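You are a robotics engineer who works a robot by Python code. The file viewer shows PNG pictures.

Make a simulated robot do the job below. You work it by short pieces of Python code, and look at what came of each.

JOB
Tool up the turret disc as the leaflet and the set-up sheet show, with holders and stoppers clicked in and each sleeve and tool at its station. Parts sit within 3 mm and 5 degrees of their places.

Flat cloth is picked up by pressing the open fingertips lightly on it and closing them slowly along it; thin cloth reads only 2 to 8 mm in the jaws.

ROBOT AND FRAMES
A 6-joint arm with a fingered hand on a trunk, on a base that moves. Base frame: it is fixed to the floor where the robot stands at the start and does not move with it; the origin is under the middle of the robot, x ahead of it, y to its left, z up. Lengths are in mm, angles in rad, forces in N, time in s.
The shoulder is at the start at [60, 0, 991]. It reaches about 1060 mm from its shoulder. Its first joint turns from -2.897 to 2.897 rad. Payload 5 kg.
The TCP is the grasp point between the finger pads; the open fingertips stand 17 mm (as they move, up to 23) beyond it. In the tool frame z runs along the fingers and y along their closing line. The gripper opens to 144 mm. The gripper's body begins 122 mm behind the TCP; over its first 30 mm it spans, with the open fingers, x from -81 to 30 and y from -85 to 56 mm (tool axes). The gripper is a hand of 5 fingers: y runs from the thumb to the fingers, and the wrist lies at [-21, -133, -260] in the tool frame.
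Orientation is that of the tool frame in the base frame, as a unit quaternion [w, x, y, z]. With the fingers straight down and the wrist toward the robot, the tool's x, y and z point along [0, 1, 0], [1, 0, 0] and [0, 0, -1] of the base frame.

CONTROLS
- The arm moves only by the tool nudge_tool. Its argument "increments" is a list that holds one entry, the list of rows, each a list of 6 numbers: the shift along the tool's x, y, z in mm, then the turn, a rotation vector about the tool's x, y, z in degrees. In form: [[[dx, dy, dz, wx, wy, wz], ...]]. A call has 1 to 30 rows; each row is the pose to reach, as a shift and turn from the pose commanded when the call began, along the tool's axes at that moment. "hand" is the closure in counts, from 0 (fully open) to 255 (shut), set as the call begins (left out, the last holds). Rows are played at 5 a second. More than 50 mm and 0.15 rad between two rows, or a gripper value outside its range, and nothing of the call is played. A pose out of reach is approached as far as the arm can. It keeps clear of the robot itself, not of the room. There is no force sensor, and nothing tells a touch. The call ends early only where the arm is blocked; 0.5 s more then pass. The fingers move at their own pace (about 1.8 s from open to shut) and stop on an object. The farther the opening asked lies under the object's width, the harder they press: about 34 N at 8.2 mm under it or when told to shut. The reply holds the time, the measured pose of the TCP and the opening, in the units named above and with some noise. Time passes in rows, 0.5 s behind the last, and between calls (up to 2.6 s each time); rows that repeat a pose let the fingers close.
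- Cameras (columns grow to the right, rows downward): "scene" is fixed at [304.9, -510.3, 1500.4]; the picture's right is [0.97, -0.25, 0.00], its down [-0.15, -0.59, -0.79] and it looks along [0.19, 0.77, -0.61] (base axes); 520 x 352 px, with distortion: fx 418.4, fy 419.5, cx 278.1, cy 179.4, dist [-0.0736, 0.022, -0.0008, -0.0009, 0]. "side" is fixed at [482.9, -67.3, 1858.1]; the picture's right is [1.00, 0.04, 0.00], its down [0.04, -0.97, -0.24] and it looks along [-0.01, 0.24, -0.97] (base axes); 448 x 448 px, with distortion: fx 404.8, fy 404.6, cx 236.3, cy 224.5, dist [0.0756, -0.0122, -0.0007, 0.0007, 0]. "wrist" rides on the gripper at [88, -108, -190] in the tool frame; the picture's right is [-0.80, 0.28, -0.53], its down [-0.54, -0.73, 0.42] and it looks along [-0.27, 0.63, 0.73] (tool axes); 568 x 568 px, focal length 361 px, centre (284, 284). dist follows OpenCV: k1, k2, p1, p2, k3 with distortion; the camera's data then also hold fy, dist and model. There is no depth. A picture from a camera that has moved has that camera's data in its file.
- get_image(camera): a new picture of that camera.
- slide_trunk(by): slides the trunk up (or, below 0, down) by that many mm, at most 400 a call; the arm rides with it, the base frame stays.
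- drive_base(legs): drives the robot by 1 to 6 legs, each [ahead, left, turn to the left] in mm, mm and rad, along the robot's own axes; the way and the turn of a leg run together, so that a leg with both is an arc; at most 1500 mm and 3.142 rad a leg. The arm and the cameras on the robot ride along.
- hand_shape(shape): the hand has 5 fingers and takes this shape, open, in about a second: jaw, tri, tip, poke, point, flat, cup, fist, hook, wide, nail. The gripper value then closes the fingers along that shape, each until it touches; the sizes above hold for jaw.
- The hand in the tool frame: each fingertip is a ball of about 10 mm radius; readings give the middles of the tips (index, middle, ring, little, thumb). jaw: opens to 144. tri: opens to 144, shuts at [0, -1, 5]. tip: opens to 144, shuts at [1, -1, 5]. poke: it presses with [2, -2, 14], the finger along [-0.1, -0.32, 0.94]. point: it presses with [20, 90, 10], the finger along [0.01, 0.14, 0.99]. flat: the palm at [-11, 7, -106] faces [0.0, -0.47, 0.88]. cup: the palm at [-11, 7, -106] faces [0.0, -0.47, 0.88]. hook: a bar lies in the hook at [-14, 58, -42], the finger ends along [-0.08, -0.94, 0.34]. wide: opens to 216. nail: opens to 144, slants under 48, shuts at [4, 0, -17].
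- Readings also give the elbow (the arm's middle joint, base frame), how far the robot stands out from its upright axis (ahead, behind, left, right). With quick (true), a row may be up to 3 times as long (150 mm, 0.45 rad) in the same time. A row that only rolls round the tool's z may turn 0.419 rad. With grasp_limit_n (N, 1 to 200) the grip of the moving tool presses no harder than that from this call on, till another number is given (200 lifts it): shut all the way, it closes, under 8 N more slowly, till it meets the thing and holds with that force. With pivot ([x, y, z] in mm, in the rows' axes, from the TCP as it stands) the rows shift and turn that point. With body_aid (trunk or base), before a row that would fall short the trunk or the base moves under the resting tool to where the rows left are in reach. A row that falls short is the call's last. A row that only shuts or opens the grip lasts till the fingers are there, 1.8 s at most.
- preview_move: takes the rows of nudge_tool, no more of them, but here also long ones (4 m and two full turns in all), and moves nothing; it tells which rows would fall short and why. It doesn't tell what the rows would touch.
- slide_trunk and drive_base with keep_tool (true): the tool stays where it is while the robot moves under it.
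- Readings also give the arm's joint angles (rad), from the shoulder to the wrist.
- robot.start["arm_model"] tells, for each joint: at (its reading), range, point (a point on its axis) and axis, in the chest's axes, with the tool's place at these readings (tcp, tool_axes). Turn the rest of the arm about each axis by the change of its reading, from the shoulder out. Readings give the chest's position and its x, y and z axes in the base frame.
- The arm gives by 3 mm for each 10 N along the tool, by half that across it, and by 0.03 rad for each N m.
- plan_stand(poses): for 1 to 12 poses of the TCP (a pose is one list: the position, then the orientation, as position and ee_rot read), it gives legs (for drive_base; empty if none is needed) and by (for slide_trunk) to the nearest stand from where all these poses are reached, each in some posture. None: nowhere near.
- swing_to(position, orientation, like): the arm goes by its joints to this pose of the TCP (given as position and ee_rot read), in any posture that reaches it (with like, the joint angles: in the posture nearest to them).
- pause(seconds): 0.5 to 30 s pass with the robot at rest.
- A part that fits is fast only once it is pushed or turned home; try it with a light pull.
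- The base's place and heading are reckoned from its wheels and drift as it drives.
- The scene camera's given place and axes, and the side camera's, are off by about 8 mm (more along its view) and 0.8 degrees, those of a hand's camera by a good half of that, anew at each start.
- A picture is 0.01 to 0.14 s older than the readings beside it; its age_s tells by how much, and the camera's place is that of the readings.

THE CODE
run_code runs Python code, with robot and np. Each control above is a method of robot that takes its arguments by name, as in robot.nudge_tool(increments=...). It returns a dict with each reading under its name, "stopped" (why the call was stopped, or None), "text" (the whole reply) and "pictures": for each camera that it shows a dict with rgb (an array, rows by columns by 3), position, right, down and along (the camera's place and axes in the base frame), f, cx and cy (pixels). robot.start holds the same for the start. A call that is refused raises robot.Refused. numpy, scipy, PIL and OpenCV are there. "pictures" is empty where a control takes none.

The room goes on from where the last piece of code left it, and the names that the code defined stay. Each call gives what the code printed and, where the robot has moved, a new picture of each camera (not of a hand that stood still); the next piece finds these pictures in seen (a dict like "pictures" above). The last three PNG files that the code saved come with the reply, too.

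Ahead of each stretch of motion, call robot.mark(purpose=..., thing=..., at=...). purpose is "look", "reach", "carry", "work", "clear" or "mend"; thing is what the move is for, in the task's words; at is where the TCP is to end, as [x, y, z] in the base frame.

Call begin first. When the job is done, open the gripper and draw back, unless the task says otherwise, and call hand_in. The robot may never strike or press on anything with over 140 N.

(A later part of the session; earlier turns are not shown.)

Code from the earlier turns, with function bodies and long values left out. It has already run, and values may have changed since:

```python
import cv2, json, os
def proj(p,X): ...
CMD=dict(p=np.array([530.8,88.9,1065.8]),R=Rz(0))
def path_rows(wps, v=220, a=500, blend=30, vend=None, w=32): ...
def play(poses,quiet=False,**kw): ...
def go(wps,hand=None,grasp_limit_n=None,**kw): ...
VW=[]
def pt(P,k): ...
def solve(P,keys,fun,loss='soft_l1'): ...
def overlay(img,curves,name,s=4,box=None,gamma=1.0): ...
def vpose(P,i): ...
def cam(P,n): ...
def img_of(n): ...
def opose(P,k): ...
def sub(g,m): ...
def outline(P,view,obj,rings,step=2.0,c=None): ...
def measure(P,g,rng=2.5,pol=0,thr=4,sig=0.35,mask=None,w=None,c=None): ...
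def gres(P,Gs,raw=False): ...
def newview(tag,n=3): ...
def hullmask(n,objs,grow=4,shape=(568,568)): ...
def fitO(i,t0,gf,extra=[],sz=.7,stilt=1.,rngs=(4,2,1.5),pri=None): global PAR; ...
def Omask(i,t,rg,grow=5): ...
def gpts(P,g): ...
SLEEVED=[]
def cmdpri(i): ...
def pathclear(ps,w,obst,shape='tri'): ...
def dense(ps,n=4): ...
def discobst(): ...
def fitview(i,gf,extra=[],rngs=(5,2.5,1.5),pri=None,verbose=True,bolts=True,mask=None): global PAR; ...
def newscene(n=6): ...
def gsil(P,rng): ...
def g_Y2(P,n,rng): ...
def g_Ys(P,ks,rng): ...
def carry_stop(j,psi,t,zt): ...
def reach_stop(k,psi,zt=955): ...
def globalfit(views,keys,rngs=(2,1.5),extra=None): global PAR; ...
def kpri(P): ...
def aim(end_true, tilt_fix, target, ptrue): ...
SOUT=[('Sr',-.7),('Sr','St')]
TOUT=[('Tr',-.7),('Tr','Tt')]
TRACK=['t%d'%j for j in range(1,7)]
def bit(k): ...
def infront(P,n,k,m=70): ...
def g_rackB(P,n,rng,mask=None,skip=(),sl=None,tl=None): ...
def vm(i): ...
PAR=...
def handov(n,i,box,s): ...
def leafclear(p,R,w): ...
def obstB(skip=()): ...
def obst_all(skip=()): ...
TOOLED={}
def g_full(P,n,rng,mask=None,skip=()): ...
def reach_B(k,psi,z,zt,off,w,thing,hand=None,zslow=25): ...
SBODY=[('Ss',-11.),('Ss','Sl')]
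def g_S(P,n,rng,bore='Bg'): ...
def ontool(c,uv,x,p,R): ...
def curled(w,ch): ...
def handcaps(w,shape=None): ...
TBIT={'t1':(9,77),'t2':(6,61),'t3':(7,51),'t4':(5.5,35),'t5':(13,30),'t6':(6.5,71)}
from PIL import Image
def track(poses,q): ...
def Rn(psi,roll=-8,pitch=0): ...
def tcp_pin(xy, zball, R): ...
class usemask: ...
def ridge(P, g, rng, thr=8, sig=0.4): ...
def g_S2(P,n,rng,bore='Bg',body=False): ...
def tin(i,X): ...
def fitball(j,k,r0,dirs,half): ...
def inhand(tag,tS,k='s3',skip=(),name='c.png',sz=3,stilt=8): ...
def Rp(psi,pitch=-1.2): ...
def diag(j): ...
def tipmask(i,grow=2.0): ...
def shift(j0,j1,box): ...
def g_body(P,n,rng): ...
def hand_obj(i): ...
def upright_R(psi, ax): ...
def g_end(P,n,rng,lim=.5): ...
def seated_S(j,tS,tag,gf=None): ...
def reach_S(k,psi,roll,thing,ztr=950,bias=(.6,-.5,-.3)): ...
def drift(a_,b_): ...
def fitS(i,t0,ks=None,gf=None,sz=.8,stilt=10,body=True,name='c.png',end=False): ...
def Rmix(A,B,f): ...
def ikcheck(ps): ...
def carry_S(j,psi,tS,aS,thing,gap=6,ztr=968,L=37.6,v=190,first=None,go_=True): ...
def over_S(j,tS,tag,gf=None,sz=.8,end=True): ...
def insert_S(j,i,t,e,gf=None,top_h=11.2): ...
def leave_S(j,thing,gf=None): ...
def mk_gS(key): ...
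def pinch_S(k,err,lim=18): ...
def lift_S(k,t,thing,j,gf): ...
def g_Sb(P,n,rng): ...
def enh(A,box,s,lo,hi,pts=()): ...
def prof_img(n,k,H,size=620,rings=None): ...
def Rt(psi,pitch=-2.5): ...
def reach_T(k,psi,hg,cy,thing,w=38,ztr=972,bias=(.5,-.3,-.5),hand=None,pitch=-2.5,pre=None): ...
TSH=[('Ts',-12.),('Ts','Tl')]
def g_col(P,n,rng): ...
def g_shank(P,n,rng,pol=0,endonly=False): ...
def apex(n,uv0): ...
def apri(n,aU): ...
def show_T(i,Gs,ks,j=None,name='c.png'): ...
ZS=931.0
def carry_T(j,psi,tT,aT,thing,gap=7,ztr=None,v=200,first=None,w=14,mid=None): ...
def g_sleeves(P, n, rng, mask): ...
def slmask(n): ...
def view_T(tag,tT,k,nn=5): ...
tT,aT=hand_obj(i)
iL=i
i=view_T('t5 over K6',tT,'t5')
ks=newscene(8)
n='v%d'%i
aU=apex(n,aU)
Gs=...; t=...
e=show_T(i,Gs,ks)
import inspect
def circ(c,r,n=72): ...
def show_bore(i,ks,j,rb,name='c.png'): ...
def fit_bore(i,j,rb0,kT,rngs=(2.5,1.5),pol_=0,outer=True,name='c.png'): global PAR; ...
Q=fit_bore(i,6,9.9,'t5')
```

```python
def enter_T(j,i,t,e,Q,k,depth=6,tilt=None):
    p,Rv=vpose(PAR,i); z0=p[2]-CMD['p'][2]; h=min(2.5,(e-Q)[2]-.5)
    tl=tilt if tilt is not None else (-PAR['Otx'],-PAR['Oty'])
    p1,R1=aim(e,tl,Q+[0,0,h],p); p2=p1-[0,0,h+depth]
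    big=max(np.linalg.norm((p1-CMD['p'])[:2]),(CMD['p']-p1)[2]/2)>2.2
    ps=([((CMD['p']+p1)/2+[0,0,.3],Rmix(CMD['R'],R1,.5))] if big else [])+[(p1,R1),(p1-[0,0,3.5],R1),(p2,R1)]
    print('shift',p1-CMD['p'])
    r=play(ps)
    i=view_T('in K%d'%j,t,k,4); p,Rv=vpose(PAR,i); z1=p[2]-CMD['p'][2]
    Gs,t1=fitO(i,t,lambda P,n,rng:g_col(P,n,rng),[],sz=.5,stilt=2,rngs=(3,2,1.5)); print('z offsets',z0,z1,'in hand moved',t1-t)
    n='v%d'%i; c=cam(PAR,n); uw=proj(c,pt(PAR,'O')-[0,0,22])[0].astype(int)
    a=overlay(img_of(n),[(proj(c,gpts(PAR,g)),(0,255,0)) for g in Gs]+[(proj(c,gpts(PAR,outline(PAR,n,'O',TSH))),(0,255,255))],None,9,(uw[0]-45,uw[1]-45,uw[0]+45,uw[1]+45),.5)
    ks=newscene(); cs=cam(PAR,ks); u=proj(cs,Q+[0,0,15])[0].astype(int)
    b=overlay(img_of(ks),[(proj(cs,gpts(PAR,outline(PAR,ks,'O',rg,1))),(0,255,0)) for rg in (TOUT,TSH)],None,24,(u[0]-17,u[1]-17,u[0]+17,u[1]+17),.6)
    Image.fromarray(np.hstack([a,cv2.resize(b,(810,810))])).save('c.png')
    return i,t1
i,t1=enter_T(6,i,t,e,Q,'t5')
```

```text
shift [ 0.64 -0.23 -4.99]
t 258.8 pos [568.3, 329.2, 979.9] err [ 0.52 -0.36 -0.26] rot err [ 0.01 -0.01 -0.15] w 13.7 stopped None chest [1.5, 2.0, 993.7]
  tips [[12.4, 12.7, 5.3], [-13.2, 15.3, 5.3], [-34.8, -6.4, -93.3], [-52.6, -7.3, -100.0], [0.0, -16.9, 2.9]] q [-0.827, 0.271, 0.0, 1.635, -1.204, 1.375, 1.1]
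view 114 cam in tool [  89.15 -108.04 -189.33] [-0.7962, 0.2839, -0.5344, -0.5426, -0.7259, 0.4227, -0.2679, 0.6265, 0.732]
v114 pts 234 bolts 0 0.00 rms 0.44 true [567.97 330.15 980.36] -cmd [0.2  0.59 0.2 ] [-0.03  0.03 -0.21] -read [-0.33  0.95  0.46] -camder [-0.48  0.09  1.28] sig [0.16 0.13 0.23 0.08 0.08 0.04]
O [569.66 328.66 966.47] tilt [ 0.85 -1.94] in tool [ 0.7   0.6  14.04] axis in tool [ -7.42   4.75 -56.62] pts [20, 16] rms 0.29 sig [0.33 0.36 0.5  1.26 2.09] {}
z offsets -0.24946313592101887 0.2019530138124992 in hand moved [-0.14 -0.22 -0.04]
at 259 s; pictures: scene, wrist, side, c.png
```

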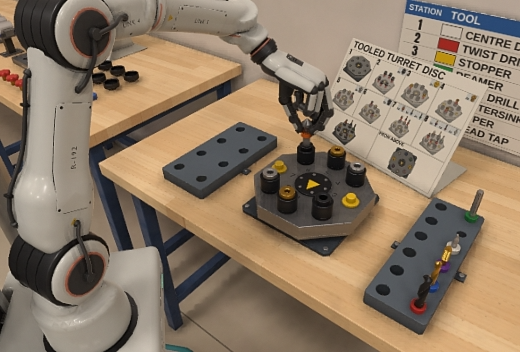

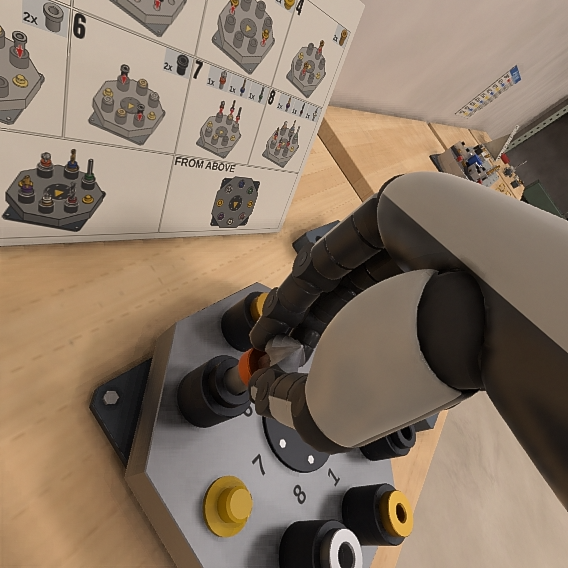

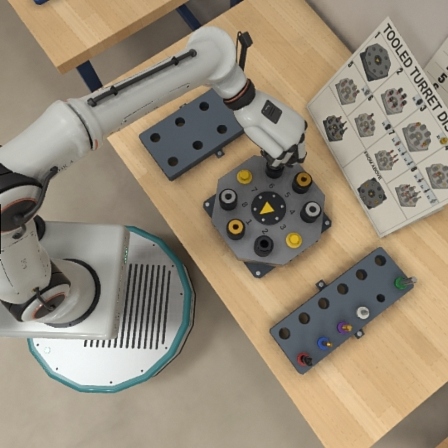

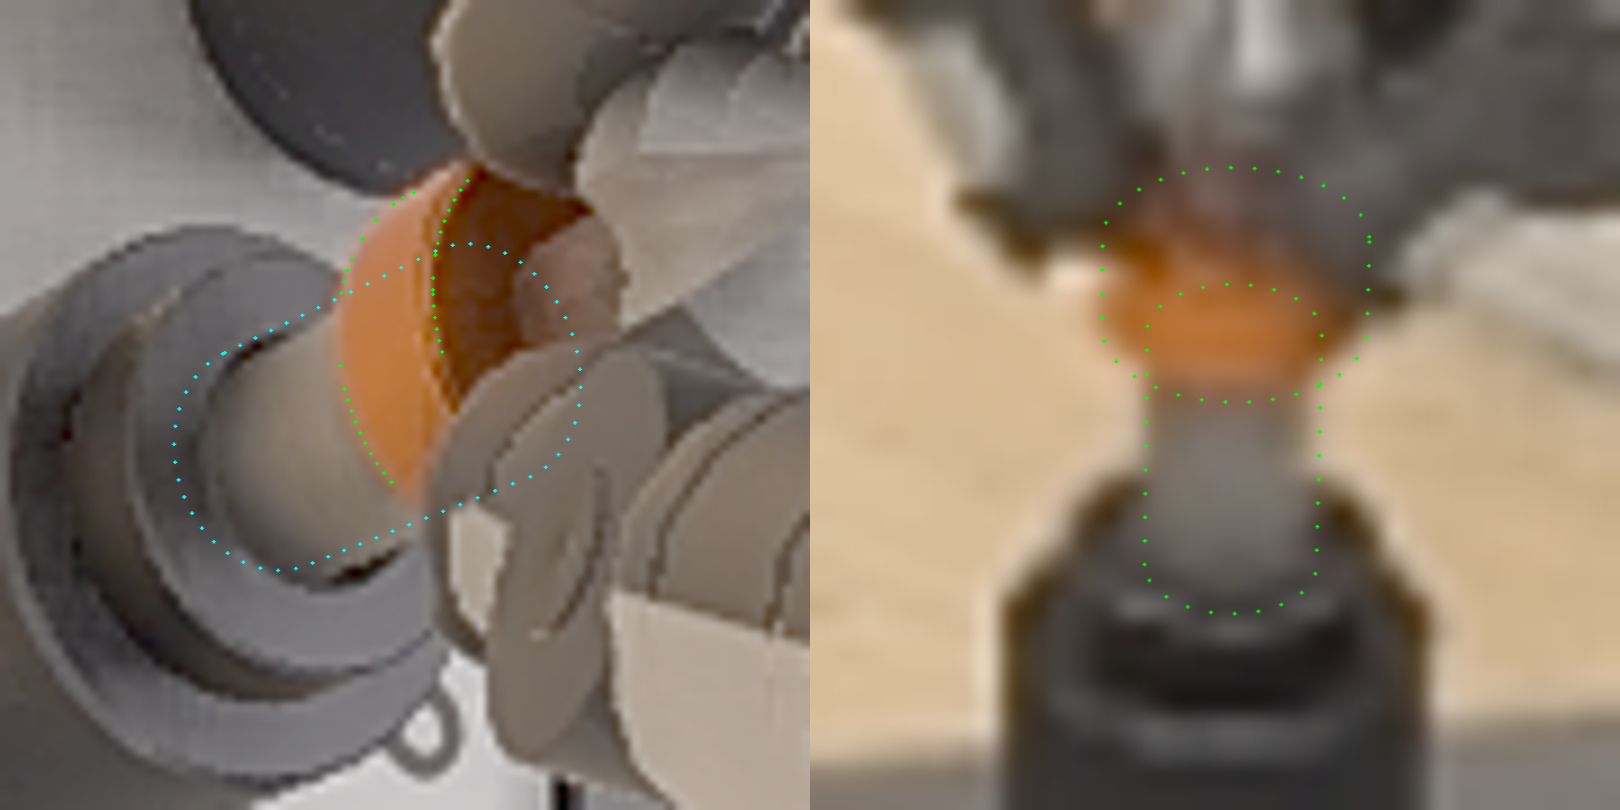

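```python
def seated_T(j,tT,k,tag,Q):
    i=view_T(tag,tT,k,4); p,Rv=vpose(PAR,i); z1=p[2]-CMD['p'][2]
    Gs,t1=fitO(i,tT,lambda P,n,rng:g_col(P,n,rng),[],sz=1.5,stilt=1,rngs=(3,2,1.5),pri=lambda P:(pt(P,'O')-Q)[:2]/.4); print('z off',z1,'in hand moved',t1-tT,'collar top over sleeve',pt(PAR,'O')-Q)
    n='v%d'%i; c=cam(PAR,n); uw=proj(c,pt(PAR,'O')-[0,0,10])[0].astype(int)
    a=overlay(img_of(n),[(proj(c,gpts(PAR,g)),(0,255,0)) for g in Gs],None,9,(uw[0]-45,uw[1]-45,uw[0]+45,uw[1]+45),.5)
    ks=newscene(); cs=cam(PAR,ks); u=proj(cs,Q+[0,0,10])[0].astype(int)
    b=overlay(img_of(ks),[(proj(cs,gpts(PAR,outline(PAR,ks,'O',rg,1))),(0,255,0)) for rg in (TOUT,)],None,24,(u[0]-17,u[1]-17,u[0]+17,u[1]+17),.6)
    Image.fromarray(np.hstack([a,cv2.resize(b,(810,810))])).save('c.png'); return i,t1
O=pt(PAR,'O'); d=np.r_[-(O-Q)[:2]*.7,ZS+11.5-O[2]]; print(d)
r=go([(CMD['p']+d,CMD['R'])],v=45,a=200)
i,t2=seated_T(6,t1,'t5','seated t5',Q)
```

```text
[  0.01  -0.64 -23.97]
t 260.0 pos [568.0, 328.0, 955.6] err [ 0.22 -0.93 -0.59] rot err [ 0.04  0.15 -0.16] w 13.5 stopped None chest [1.5, 2.1, 993.7]
  tips [[12.4, 12.7, 5.3], [-12.7, 14.7, 4.6], [-34.8, -6.4, -93.3], [-52.6, -7.3, -100.0], [-1.8, -17.0, 3.0]] q [-0.827, 0.286, 0.0, 1.674, -1.206, 1.328, 1.159]
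view 115 cam in tool [  88.8  -108.05 -190.01] [-0.797, 0.2832, -0.5335, -0.5416, -0.726, 0.4238, -0.2673, 0.6267, 0.732]
v115 pts 242 bolts 0 0.00 rms 0.40 true [568.05 329.25 956.33] -cmd [0.27 0.33 0.14] [ 0.05  0.1  -0.16] -read [0.05 1.25 0.73] -camder [-0.02  0.47  0.92] sig [0.14 0.1  0.2  0.08 0.08 0.04]
O [569.68 327.84 942.32] tilt [ 3.05 -0.17] in tool [ 0.74  0.52 14.14] axis in tool [ -8.73   7.1  -56.18] pts [28, 16] rms 0.29 sig [0.25 0.34 0.52 1.3  0.92] {}
z off 0.14036289217017384 in hand moved [ 0.04 -0.07  0.1 ] collar top over sleeve [ 0.01  0.09 11.32]
at 260 s; pictures: scene, wrist, side, c.png
```

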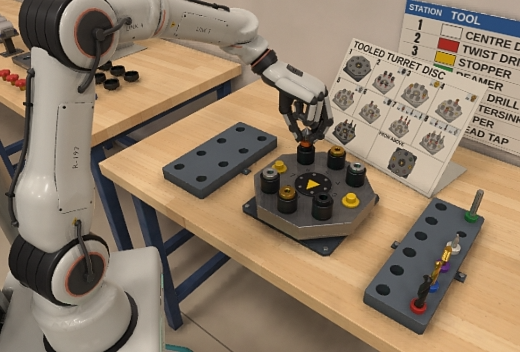

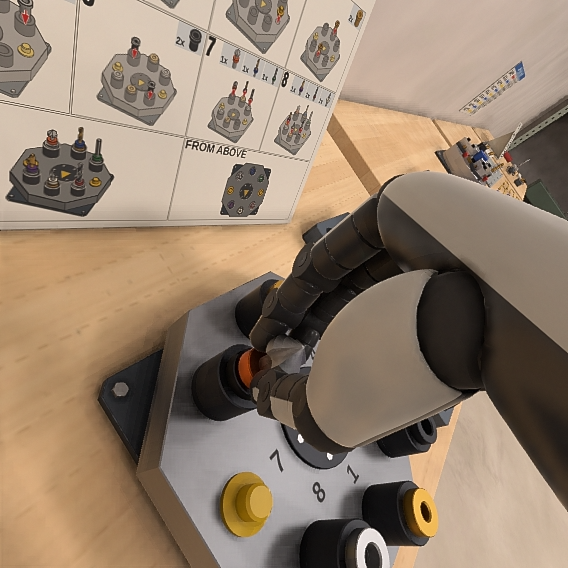

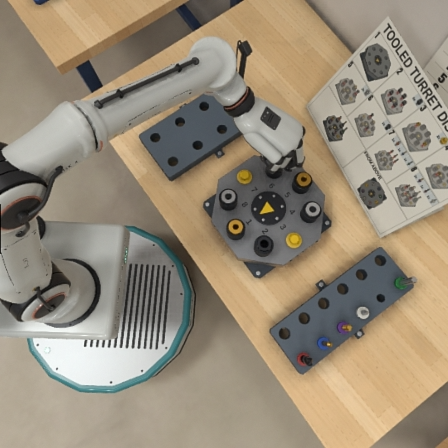

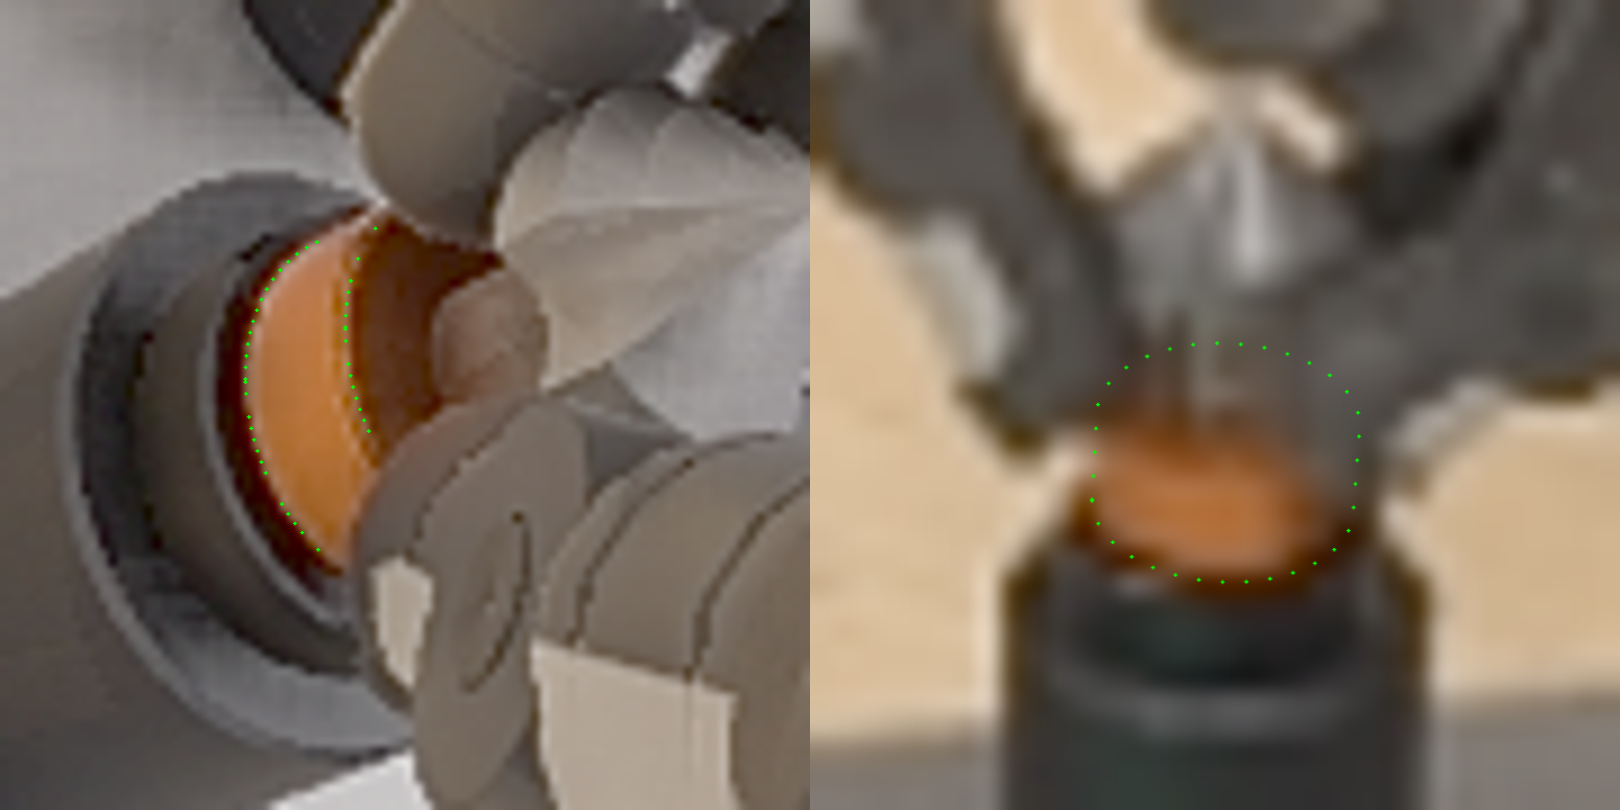

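```python
TOOLED[6]='t5'
p=CMD['p'].copy(); R=CMD['R']; ob=discobst(); print({k:np.round(v,1) for k,v in ob.items()})
e_=p+[0,0,48]
robot.mark(purpose='clear',thing='countersink',at=[float(x) for x in e_])
r=play([(p,R),(p,R)]+path_rows([(e_,R)],v=160),hand=187,grasp_limit_n=200) if False else None
```

```text
{'disc': array([558.4, 226.2, 148. , 881.3]), 'hub': array([558.4, 226.2,  44. , 888.5])}
at 260 s; pictures: none, as the robot has not moved
```

```python
r=play([(p,R),(p,R)]+path_rows([(e_,R)],v=160),hand=187)
def look_placed(j,k,tag,name='c.png'):
    global PAR
    i=newview(tag,4); n='v%d'%i; m=slmask(n); fitview(i,lambda P,n,rng:g_full(P,n,rng,m),pri=cmdpri(i),mask=m)
    K=pt(PAR,'K%d'%j); X=np.r_[K[:2],ZS+11.8]
    Gs,t=fitO(i,tin(i,X),g_col,[],sz=3,stilt=.5,rngs=(3,2,1.5),pri=lambda P:(pt(P,'O')-K)[:2]/.3); print('collar top over holder',pt(PAR,'O')-np.r_[K[:2],PAR['zK']])
    c=cam(PAR,n); uw=proj(c,X)[0].astype(int)
    a=overlay(img_of(n),[(proj(c,gpts(PAR,g)),(0,255,0)) for g in Gs],None,8,(uw[0]-50,uw[1]-50,uw[0]+50,uw[1]+50),.5)
    ks=newscene(); cs=cam(PAR,ks); u=proj(cs,X+[0,0,8])[0].astype(int)
    b=overlay(img_of(ks),[(proj(cs,gpts(PAR,outline(PAR,ks,'O',TOUT,1))),(0,255,0))],None,16,(u[0]-25,u[1]-25,u[0]+25,u[1]+25),.6)
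    Image.fromarray(np.hstack([a,b])).save(name); return i
i=look_placed(6,'t5','t5 placed')
```

```text
t 262.5 pos [567.9, 328.1, 1004.1] err [ 0.12 -0.83 -0.09] rot err [ 0.04  0.15 -0.16] w 37.6 stopped None chest [1.4, 2.0, 993.7]
  tips [[12.2, 28.1, 6.5], [-12.8, 29.0, 4.9], [-34.7, -10.0, -77.7], [-52.1, -11.7, -88.2], [0.2, -30.5, 4.2]] q [-0.827, 0.251, 0.0, 1.6, -1.204, 1.421, 1.04]
view 116 cam in tool [  87.48 -108.57 -188.71] [-0.7979, 0.2822, -0.5326, -0.5406, -0.7259, 0.4253, -0.2666, 0.6273, 0.7318]
v116 pts 299 bolts 0 0.00 rms 0.43 true [ 567.22  329.08 1003.86] -cmd [-0.56  0.15 -0.32] [-0.02  0.06 -0.25] -read [-0.68  0.98 -0.24] -camder [-0.06  1.25  1.18] sig [0.17 0.16 0.25 0.08 0.07 0.05]
O [569.95 327.88 941.39] tilt [ 0.25 -0.19] in tool [ 6.38 -3.8  62.1 ] axis in tool [ -6.22   6.11 -56.63] pts [29, 20] rms 0.41 sig [0.25 0.34 0.64 0.55 0.53] {}
collar top over holder [ 0.21  0.2  21.25]
at 262 s; pictures: scene, wrist, side, c.png
```

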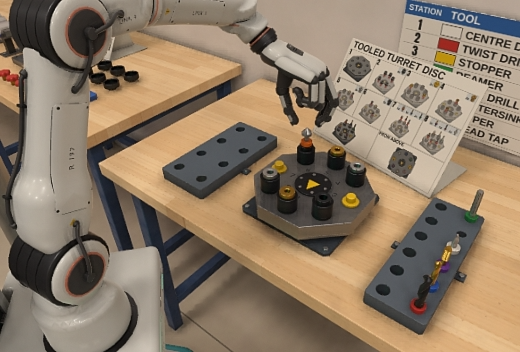

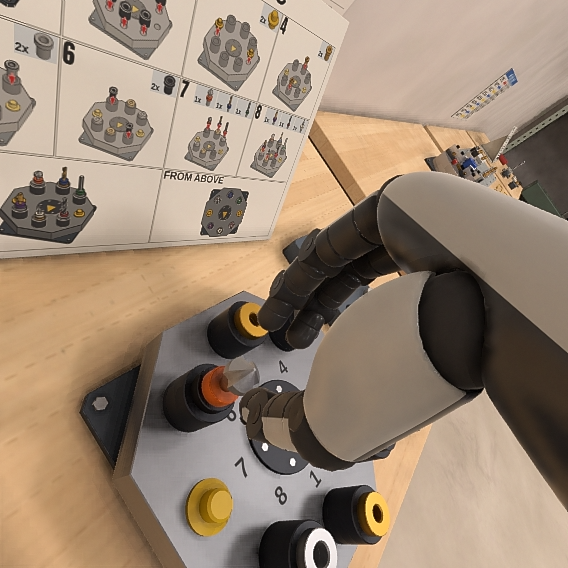

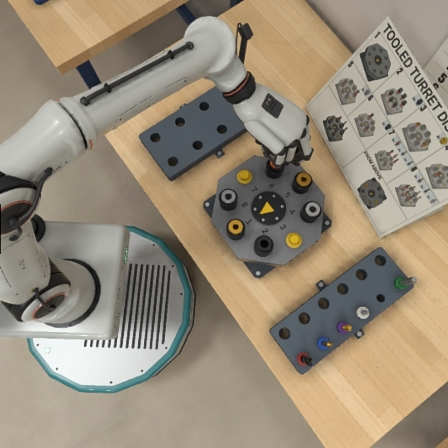

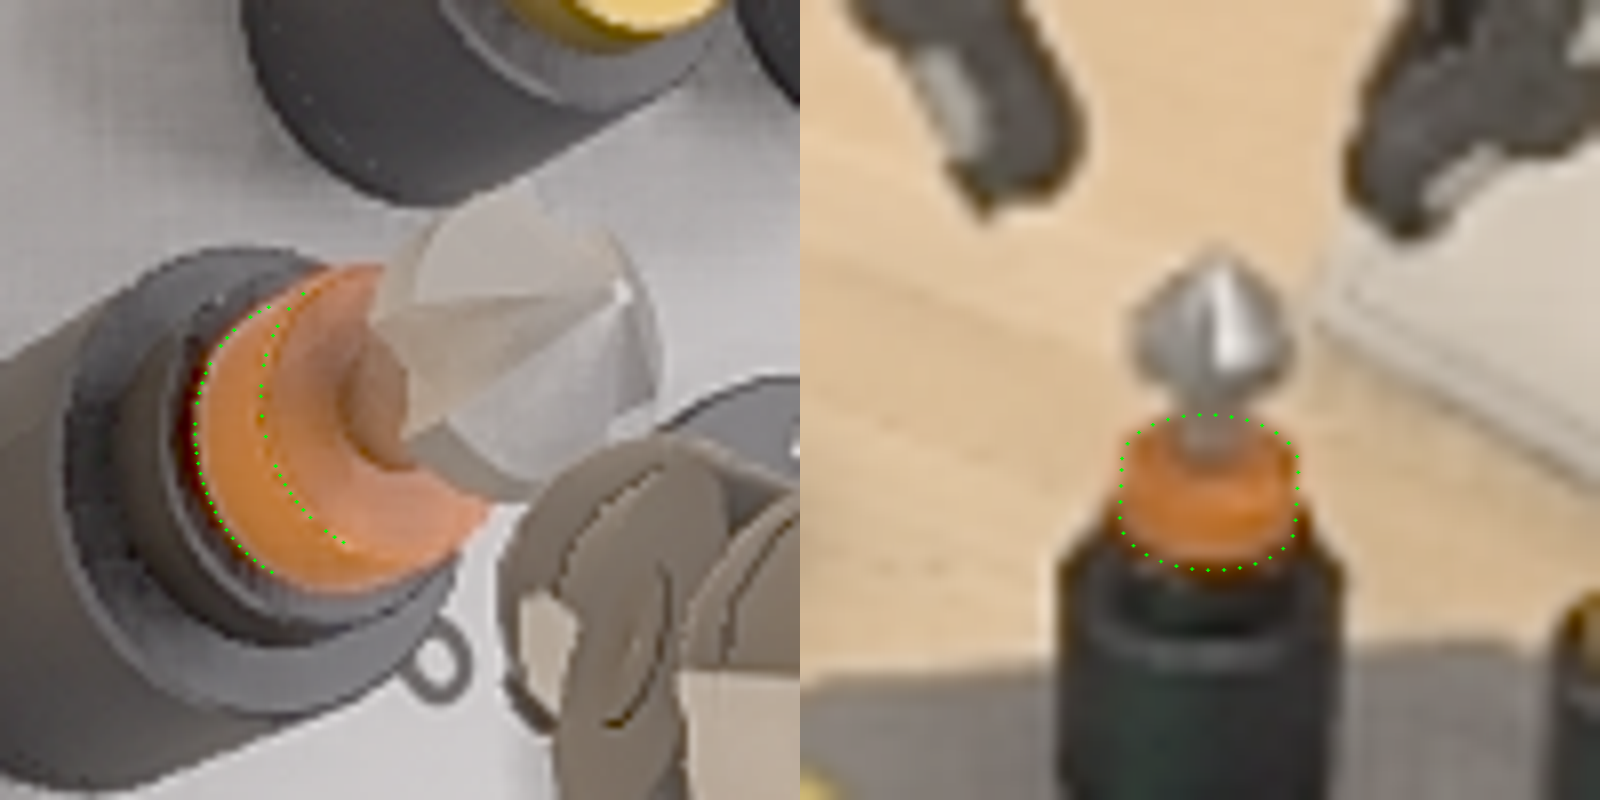

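```python
def plan_T(k,j,hg,cy,psis,w=38,pitch=-2.5):
    ob=obst_all(); ob.update(discobst()); G=np.array([0,cy,4.8])
    for psi in psis:
        R=Rt(psi,pitch); a=np.r_[pt(PAR,k)[:2],PAR['zt']+hg]-R@G; b=np.r_[pt(PAR,'K%d'%j)[:2],942+hg]-R@G
        o={q:x for q,x in ob.items() if q not in (k,k+'b')}
        ca=pathclear([(a+[0,0,z],R) for z in (0,10,20,40,60,80)],w,o); cb=pathclear([(b+[0,0,z],R) for z in (0,10,20,40,60,80)],w,{q:x for q,x in o.items() if q not in ('sl%d'%j,'K%d'%j)})
        own=pathclear([(a,R)],12,{k+'b':ob[k+'b']}); 
        print(psi,'pick',ca,'place',cb,'leaf %.0f'%min(leafclear(b+[0,0,z],R,w) for z in (0,30,70)),'ik',ikcheck([(a,R),(a+[0,0,100],R)])[0],ikcheck([(b,R),(b+[0,0,70],R)])[0])
plan_T('t2',5,19,2.6,(-40,-30,-20,-12,-5,0,10))
for j_,v in enumerate(VW):
    if j_>100: print(j_,v['tag'],v['tcp'].round(0))
```

```text
-40 pick (-2.8, 't1b') place (9.0, 'bit6') leaf 159 ik (53.6, [0.03, 0.29, 0.0, 1.82, -0.95, 0.7, 1.04]) (65.3, [-0.68, 0.39, 0.0, 1.31, -1.18, 1.61, 1.03])
-30 pick (-1.7, 't1b') place (7.2, 'bit6') leaf 154 ik (43.0, [0.07, 0.26, 0.0, 1.86, -0.8, 0.55, 0.82]) (69.7, [-0.66, 0.32, 0.0, 1.41, -1.09, 1.43, 0.96])
-20 pick (4.1, 't1b') place (8.5, 'bit6') leaf 150 ik (34.7, [0.12, 0.25, 0.0, 1.87, -0.51, 0.43, 0.45]) (72.2, [-0.64, 0.26, 0.0, 1.49, -1.0, 1.26, 0.87])
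-12 pick (10.8, 't1b') place (11.4, 'bit6') leaf 148 ik (31.8, [0.17, 0.25, 0.0, 1.87, 3.15, -0.38, -2.93]) (69.4, [-0.61, 0.25, 0.0, 1.67, -0.94, 0.97, 0.93])
-5 pick (8.5, 't3b') place (15.1, 'bit6') leaf 146 ik (32.7, [0.2, 0.26, 0.0, 1.86, -2.82, -0.4, 2.95]) (64.1, [-0.58, 0.22, 0.0, 1.71, -0.85, 0.86, 0.81])
0 pick (4.5, 't3b') place (18.2, 'bit6') leaf 146 ik (35.3, [0.23, 0.27, 0.0, 1.85, -2.63, -0.44, 2.7]) (59.9, [-0.56, 0.21, 0.0, 1.73, -0.77, 0.79, 0.71])
10 pick (-4.1, 't3b') place (25.2, 'bit6') leaf 145 ik (44.0, [0.27, 0.3, 0.0, 1.81, -2.36, -0.56, 2.35]) (52.3, [-0.51, 0.19, 0.0, 1.76, -0.57, 0.66, 0.43])
101 after K2 [552. 125. 950.]
102 at s5 [798.  76. 853.]
103 s5 pinched [799.  75. 853.]
104 s5 lifted [797.  75. 886.]
105 s5 over K6 [575. 325. 956.]
106 in K6 [575. 327. 942.]
107 seated K6 [576. 327. 922.]
108 after K6 [577. 327. 969.]
109 at t5 [833.  23. 879.]
110 t5 gripped [836.  20. 878.]
111 t5 half [835.  20. 897.]
112 t5 lifted [835.  22. 921.]
113 t5 over K6 [568. 328. 993.]
114 in K6 [568. 329. 980.]
115 seated t5 [568. 328. 956.]
116 t5 placed [ 568.  328. 1004.]
at 262 s; pictures: none, as the robot has not moved
```

```python
i,err=reach_T('t2',-10,19,2.6,'drill (blue collar)',w=38,ztr=985,bias=(.3,-.2,-.2))
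```

```text
rows 16 clear (8.6, 'bit6') own (12.8, 't2b') leaf 208.8 ((31.7, [0.18, 0.25, 0.0, 1.87, -0.09, 0.38, -0.1]), 0.21)
t 266.1 pos [693.8, -91.9, 889.0] err [ 0.09 -1.09 -0.25] rot err [0.16 0.29 0.02] w 37.8 stopped None chest [0.5, -0.8, 994.2]
  tips [[12.2, 28.1, 6.5], [-12.8, 29.0, 4.9], [-34.7, -10.0, -77.7], [-52.1, -11.7, -88.2], [0.2, -30.5, 4.2]] q [0.18, 0.251, 0.0, 1.873, -0.087, 0.384, -0.112]
view 117 cam in tool [  88.51 -107.6  -188.47] [-0.796, 0.2836, -0.5348, -0.5424, -0.7262, 0.4224, -0.2686, 0.6263, 0.7319]
v117 pts 233 bolts 0 0.00 rms 0.34 true [693.64 -92.68 887.21] -cmd [-0.07 -1.88 -2.04] [ 0.   -0.13  0.03] -read [-0.16 -0.78 -1.79] -camder [-0.36 -0.9  -0.28] sig [0.08 0.1  0.13 0.07 0.08 0.04]
to go [0.36 1.67 1.84] t2 in tool [ 1.7   1.88 21.95]
at 266 s; pictures: scene, wrist, side, c.png
```

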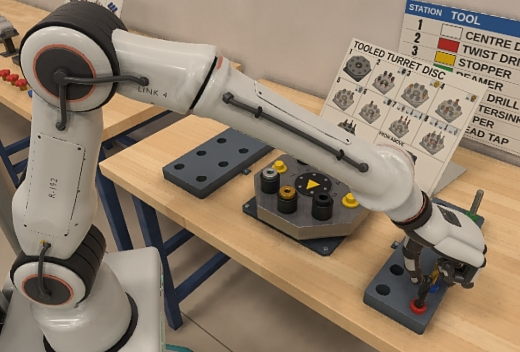

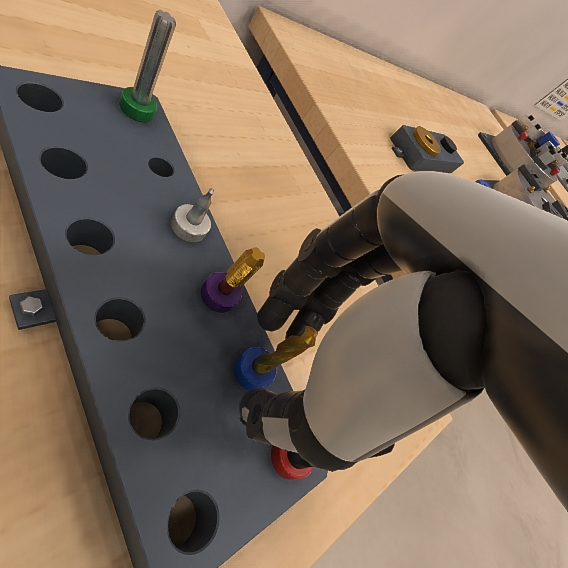

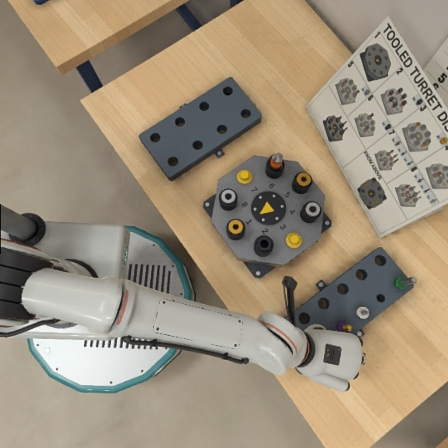

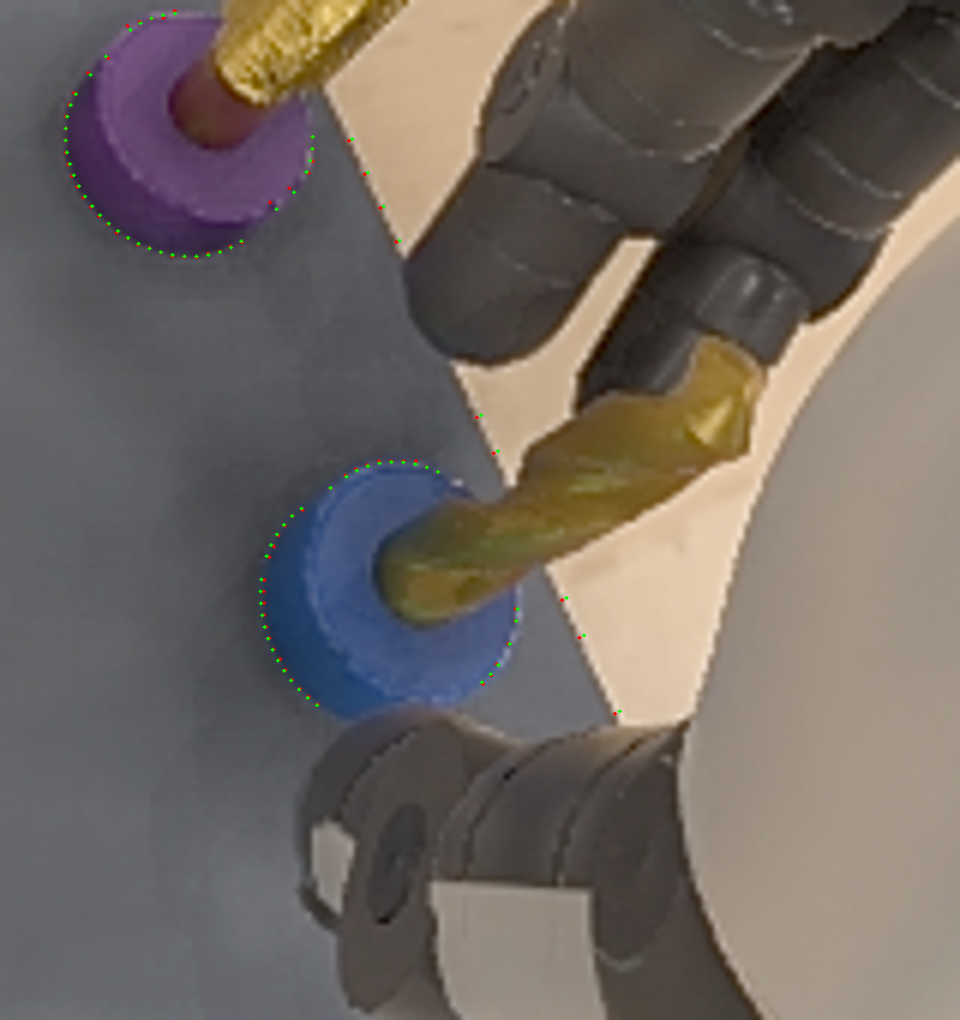

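```python
p=CMD['p']+err*[1,1,.8]; R=CMD['R']
r=play([(p,R)]*6,hand=255,grasp_limit_n=11)
def grip_view(k,tag,box=(215,285,345,425)):
    i=newview(tag,4); n='v%d'%i
    fitview(i,lambda P,n,rng:g_full(P,n,rng,None,(k,)) if False else g_full(P,n,rng,hullmask(n,[(k,[(16.,TBIT[k][1]*1.),(16.,-13.)])],3)),pri=cmdpri(i))
    t0=tin(i,pt(PAR,k)); Gs,t=fitO(i,t0,g_col,[],sz=.7,stilt=.7,rngs=(3,2,1.5)); print('rack place in tool',t0)
    c=cam(PAR,n); Image.fromarray(overlay(img_of(n),[(proj(c,gpts(PAR,g)),(0,255,0)) for g in Gs],None,7,box,.55)).save('c.png'); return i,t
i,tT=grip_view('t2','t2 gripped')
```

```text
t 268.5 pos [694.5, -91.4, 890.0] err [ 0.44 -2.27 -0.72] rot err [0.07 0.22 0.02] w 0.0 stopped None chest [0.6, -0.8, 994.2]
  tips [[12.8, 2.8, 4.9], [-12.7, 11.1, 6.1], [-35.1, -8.4, -88.9], [-52.3, -8.8, -96.5], [0.6, -11.6, 3.8]] q [0.175, 0.248, 0.0, 1.873, -0.099, 0.387, -0.096]
view 118 cam in tool [  89.89 -108.45 -190.  ] [-0.7952, 0.283, -0.5362, -0.5432, -0.7253, 0.4228, -0.2693, 0.6275, 0.7306]
v118 pts 192 bolts 0 0.00 rms 0.28 true [694.   -90.3  888.99] -cmd [-0.06 -1.17 -1.73] [-0.01 -0.14  0.01] -read [-0.5   1.1  -1.01] -camder [-0.3  -0.28 -1.27] sig [0.09 0.11 0.13 0.07 0.08 0.04]
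O [697.09 -92.03 865.5 ] tilt [0.8  0.05] in tool [-1.17  2.26 23.62] axis in tool [ -0.76   2.82 -57.23] pts [25, 10] rms 0.37 sig [0.37 0.33 0.71 1.02 0.69] {}
rack place in tool [-0.7   1.85 23.73]
at 269 s; pictures: scene, wrist, side, c.png
```

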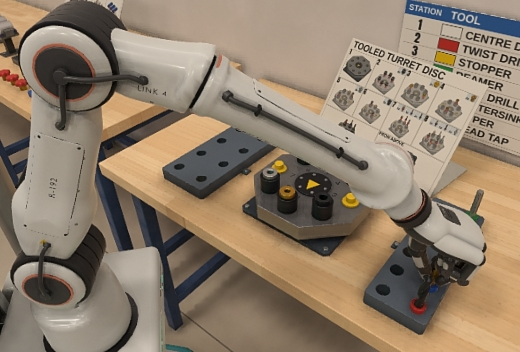

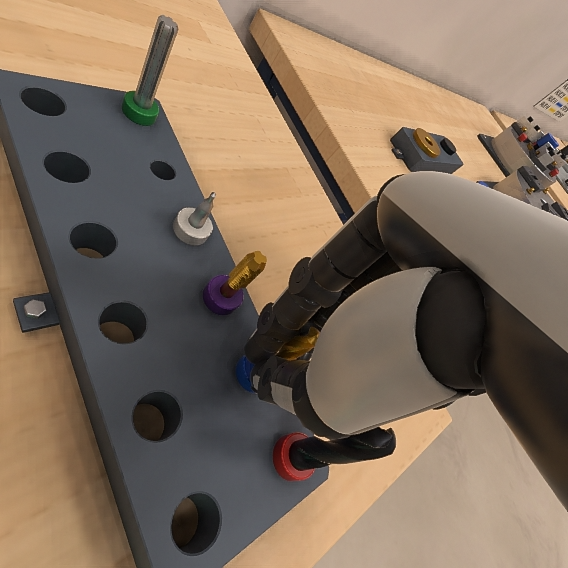

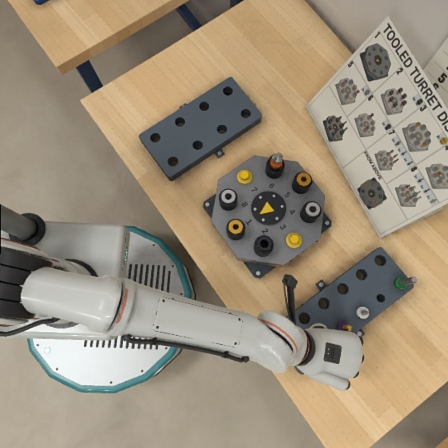

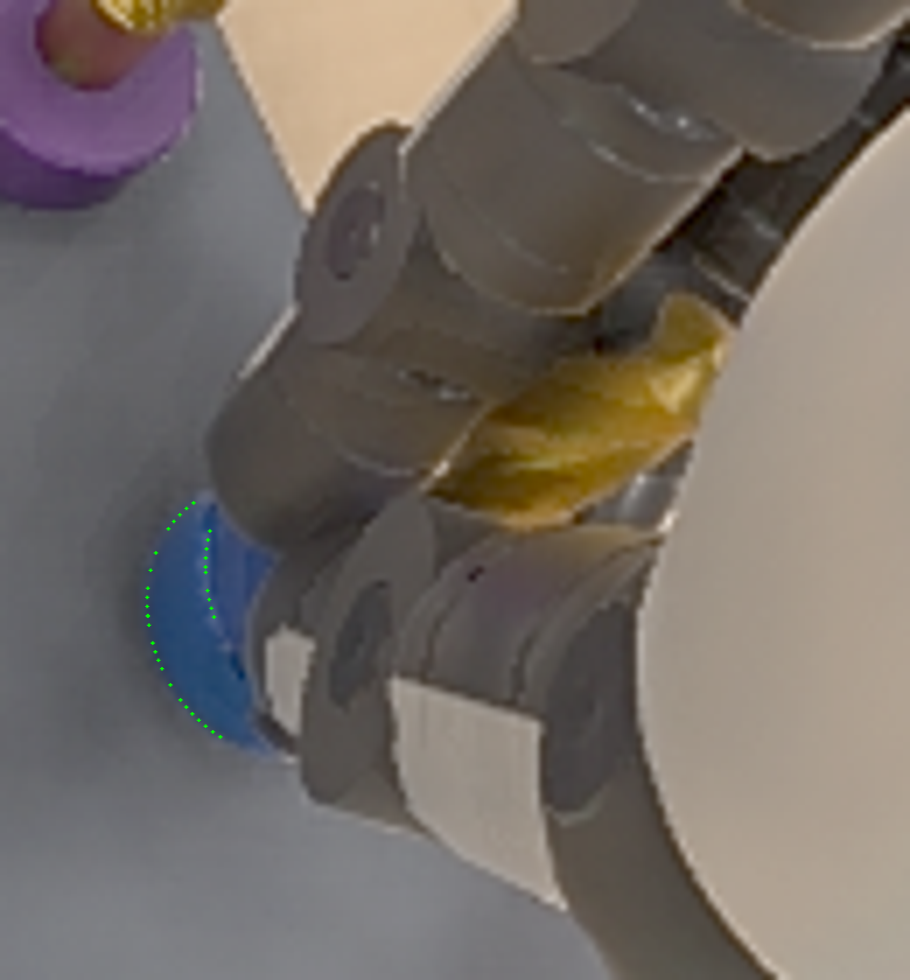

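```python
g=robot.get_image(camera='wrist'); print([k for k in g if k!='pictures']); print(g['text'][:1500])
```

```text
['stopped', 'text', 'taken']
taken
at 269 s; pictures: none, as the robot has not moved
```

```python
K=pt(PAR,'K5'); robot.mark(purpose='carry',thing='drill (blue collar)',at=[float(K[0]-3),float(K[1]),966.])
p=CMD['p'].copy(); R=CMD['R']
r=play([(p,R)]+path_rows([(p+[0,0,19],R)],v=50,a=200))
def lift_view(k,tag,tT,gf=None,extra=[],box=(205,285,335,425),stilt=1.5):
    i=newview(tag,4); n='v%d'%i; m=Omask(i,tT,TOUT+TSH+[(TBIT[k][0],0.),(TBIT[k][0],float(TBIT[k][1]))],7)
    if k in TRACK: m=m|hullmask(n,[(k,[(16.,0.),(16.,-13.)])],2)
    fitview(i,lambda P,n,rng:g_full(P,n,rng,m),pri=cmdpri(i),mask=m)
    Gs,t=fitO(i,tT,gf or g_col,extra,sz=.7,stilt=stilt,rngs=(4,2,1.5)); print('in hand moved',t-tT)
    c=cam(PAR,n); Image.fromarray(overlay(img_of(n),[(proj(c,gpts(PAR,g)),(0,255,0)) for g in Gs]+[(proj(c,gpts(PAR,outline(PAR,n,'O',TSH))),(0,255,255))],None,7,box,.55)).save('c.png'); return i,t
PAR['Ts']=5.8
i,t1=lift_view('t2','t2 half',tT)
```

```text
t 270.0 pos [694.8, -89.3, 908.8] err [ 0.74 -0.17 -0.92] rot err [0.   0.3  0.02] w 0.0 stopped None chest [0.5, -0.8, 994.2]
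  tips [[12.2, 2.1, 5.0], [-12.7, 11.1, 6.1], [-34.5, -6.6, -92.4], [-52.3, -8.0, -99.9], [0.5, -11.5, 3.4]] q [0.173, 0.227, 0.0, 1.85, -0.115, 0.438, -0.105]
view 119 cam in tool [  88.2  -107.45 -189.64] [-0.7963, 0.2819, -0.5352, -0.5419, -0.7255, 0.4242, -0.2687, 0.6279, 0.7304]
v119 pts 218 bolts 0 0.00 rms 0.30 true [694.41 -89.56 908.37] -cmd [ 0.35 -0.43 -1.35] [-0.02 -0.13 -0.02] -read [-0.39 -0.26 -0.43] -camder [-1.02  0.03 -0.34] sig [0.1  0.12 0.14 0.07 0.08 0.04]
O [697.43 -91.4  884.93] tilt [1.71 0.3 ] in tool [-1.29  2.21 23.57] axis in tool [ -1.63   3.22 -57.19] pts [30, 10] rms 0.24 sig [0.38 0.34 0.69 1.34 1.44] {}
in hand moved [-0.11 -0.04 -0.05]
at 270 s; pictures: scene, wrist, side, c.png
```

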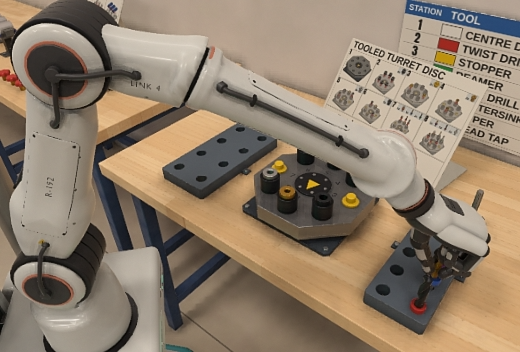

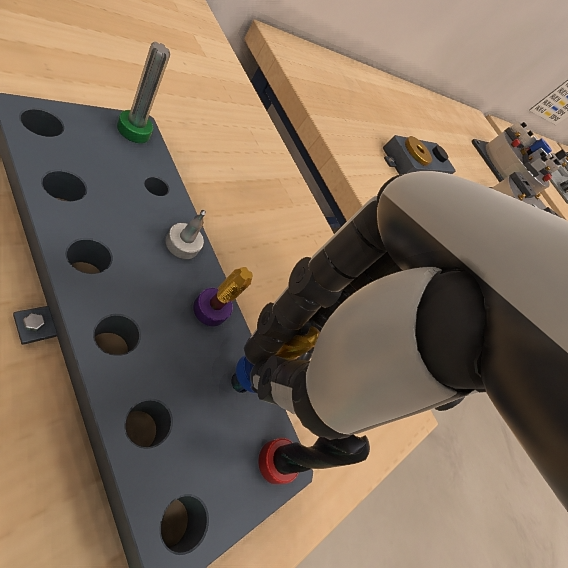

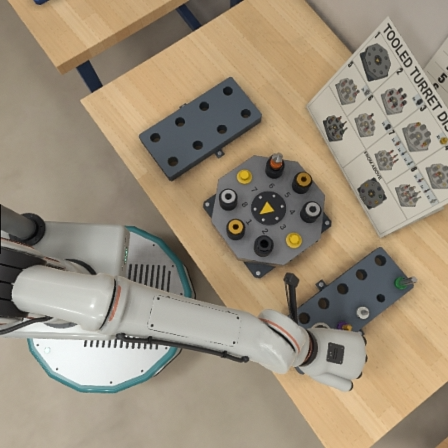

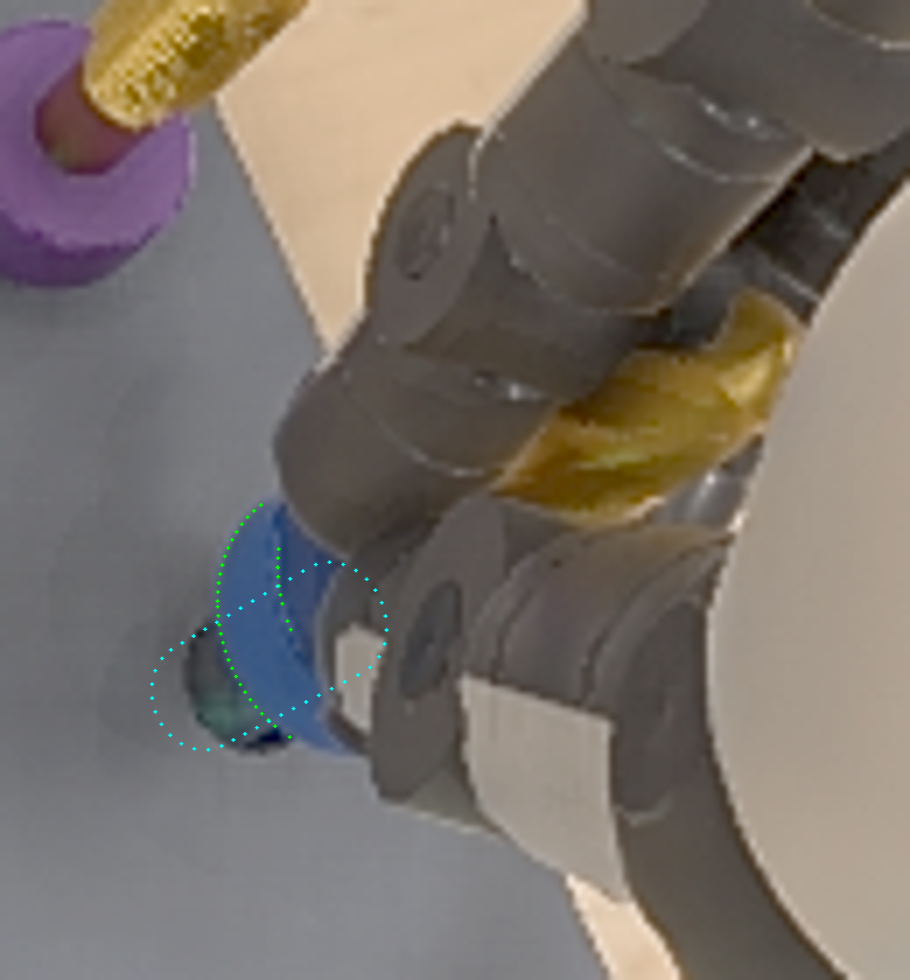

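```python
TRACK.remove('t2') if isinstance(TRACK,list) else TRACK.discard('t2')
tT=(tT+t1)/2; aT=np.array([-1.0,3.0,-57.2]); aT/=np.linalg.norm(aT)
r=carry_T(5,-10,tT,aT,'drill (blue collar)',gap=7,v=180,w=2,first=lambda a,R0,R:[(a+[0,0,20],R0,70),(np.r_[a[:2],1010],R0,140)])
i=view_T('t2 over K5',tT,'t2'); ks=newscene()
def g_T(P,n,rng): return g_col(P,n,rng)+g_shank(P,n,rng)
Gs,t=fitO(i,tT,g_T,[],sz=.5,stilt=2,rngs=(4,2,1.5)); e=show_T(i,Gs,ks)
```

```text
rows 17 load (7.1, 'sl5') hand (15.1, 't3b') leaf 173.5 ik ((37.4, [0.17, 0.22, 0.0, 1.84, -0.12, 0.46, -0.11]), 0.12)
t 273.8 pos [633.7, 293.9, 1002.9] err [-0.84  1.7  -0.01] rot err [0.05 0.06 0.02] w 0.0 stopped None chest [-0.2, 1.4, 992.3]
  tips [[12.2, 2.1, 5.0], [-12.7, 11.1, 6.1], [-34.5, -6.6, -92.4], [-52.3, -8.0, -99.9], [0.9, -10.1, 3.2]] q [-0.614, 0.22, 0.0, 1.623, -0.918, 1.033, 0.817]
view 120 cam in tool [  87.58 -107.5  -189.04] [-0.7969, 0.2856, -0.5324, -0.5423, -0.7266, 0.4219, -0.2663, 0.6249, 0.7339]
v120 pts 382 bolts 5 0.15 rms 0.28 true [ 633.55  293.56 1001.97] -cmd [-0.99  1.35 -0.94] [0.03 0.06 0.03] -read [-0.15 -0.34 -0.93] -camder [-0.04 -0.07  0.46] sig [0.13 0.07 0.18 0.03 0.07 0.02]
O [637.64 292.86 978.56] tilt [2.38 5.08] in tool [ 0.42  2.95 23.59] axis in tool [ -2.43   8.32 -56.64] pts [28, 9, 15] rms 0.50 sig [0.3  0.27 0.5  0.52 0.6 ] {}
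end [634.02 294.56 937.76]
at 274 s; pictures: scene, wrist, side, c.png
```

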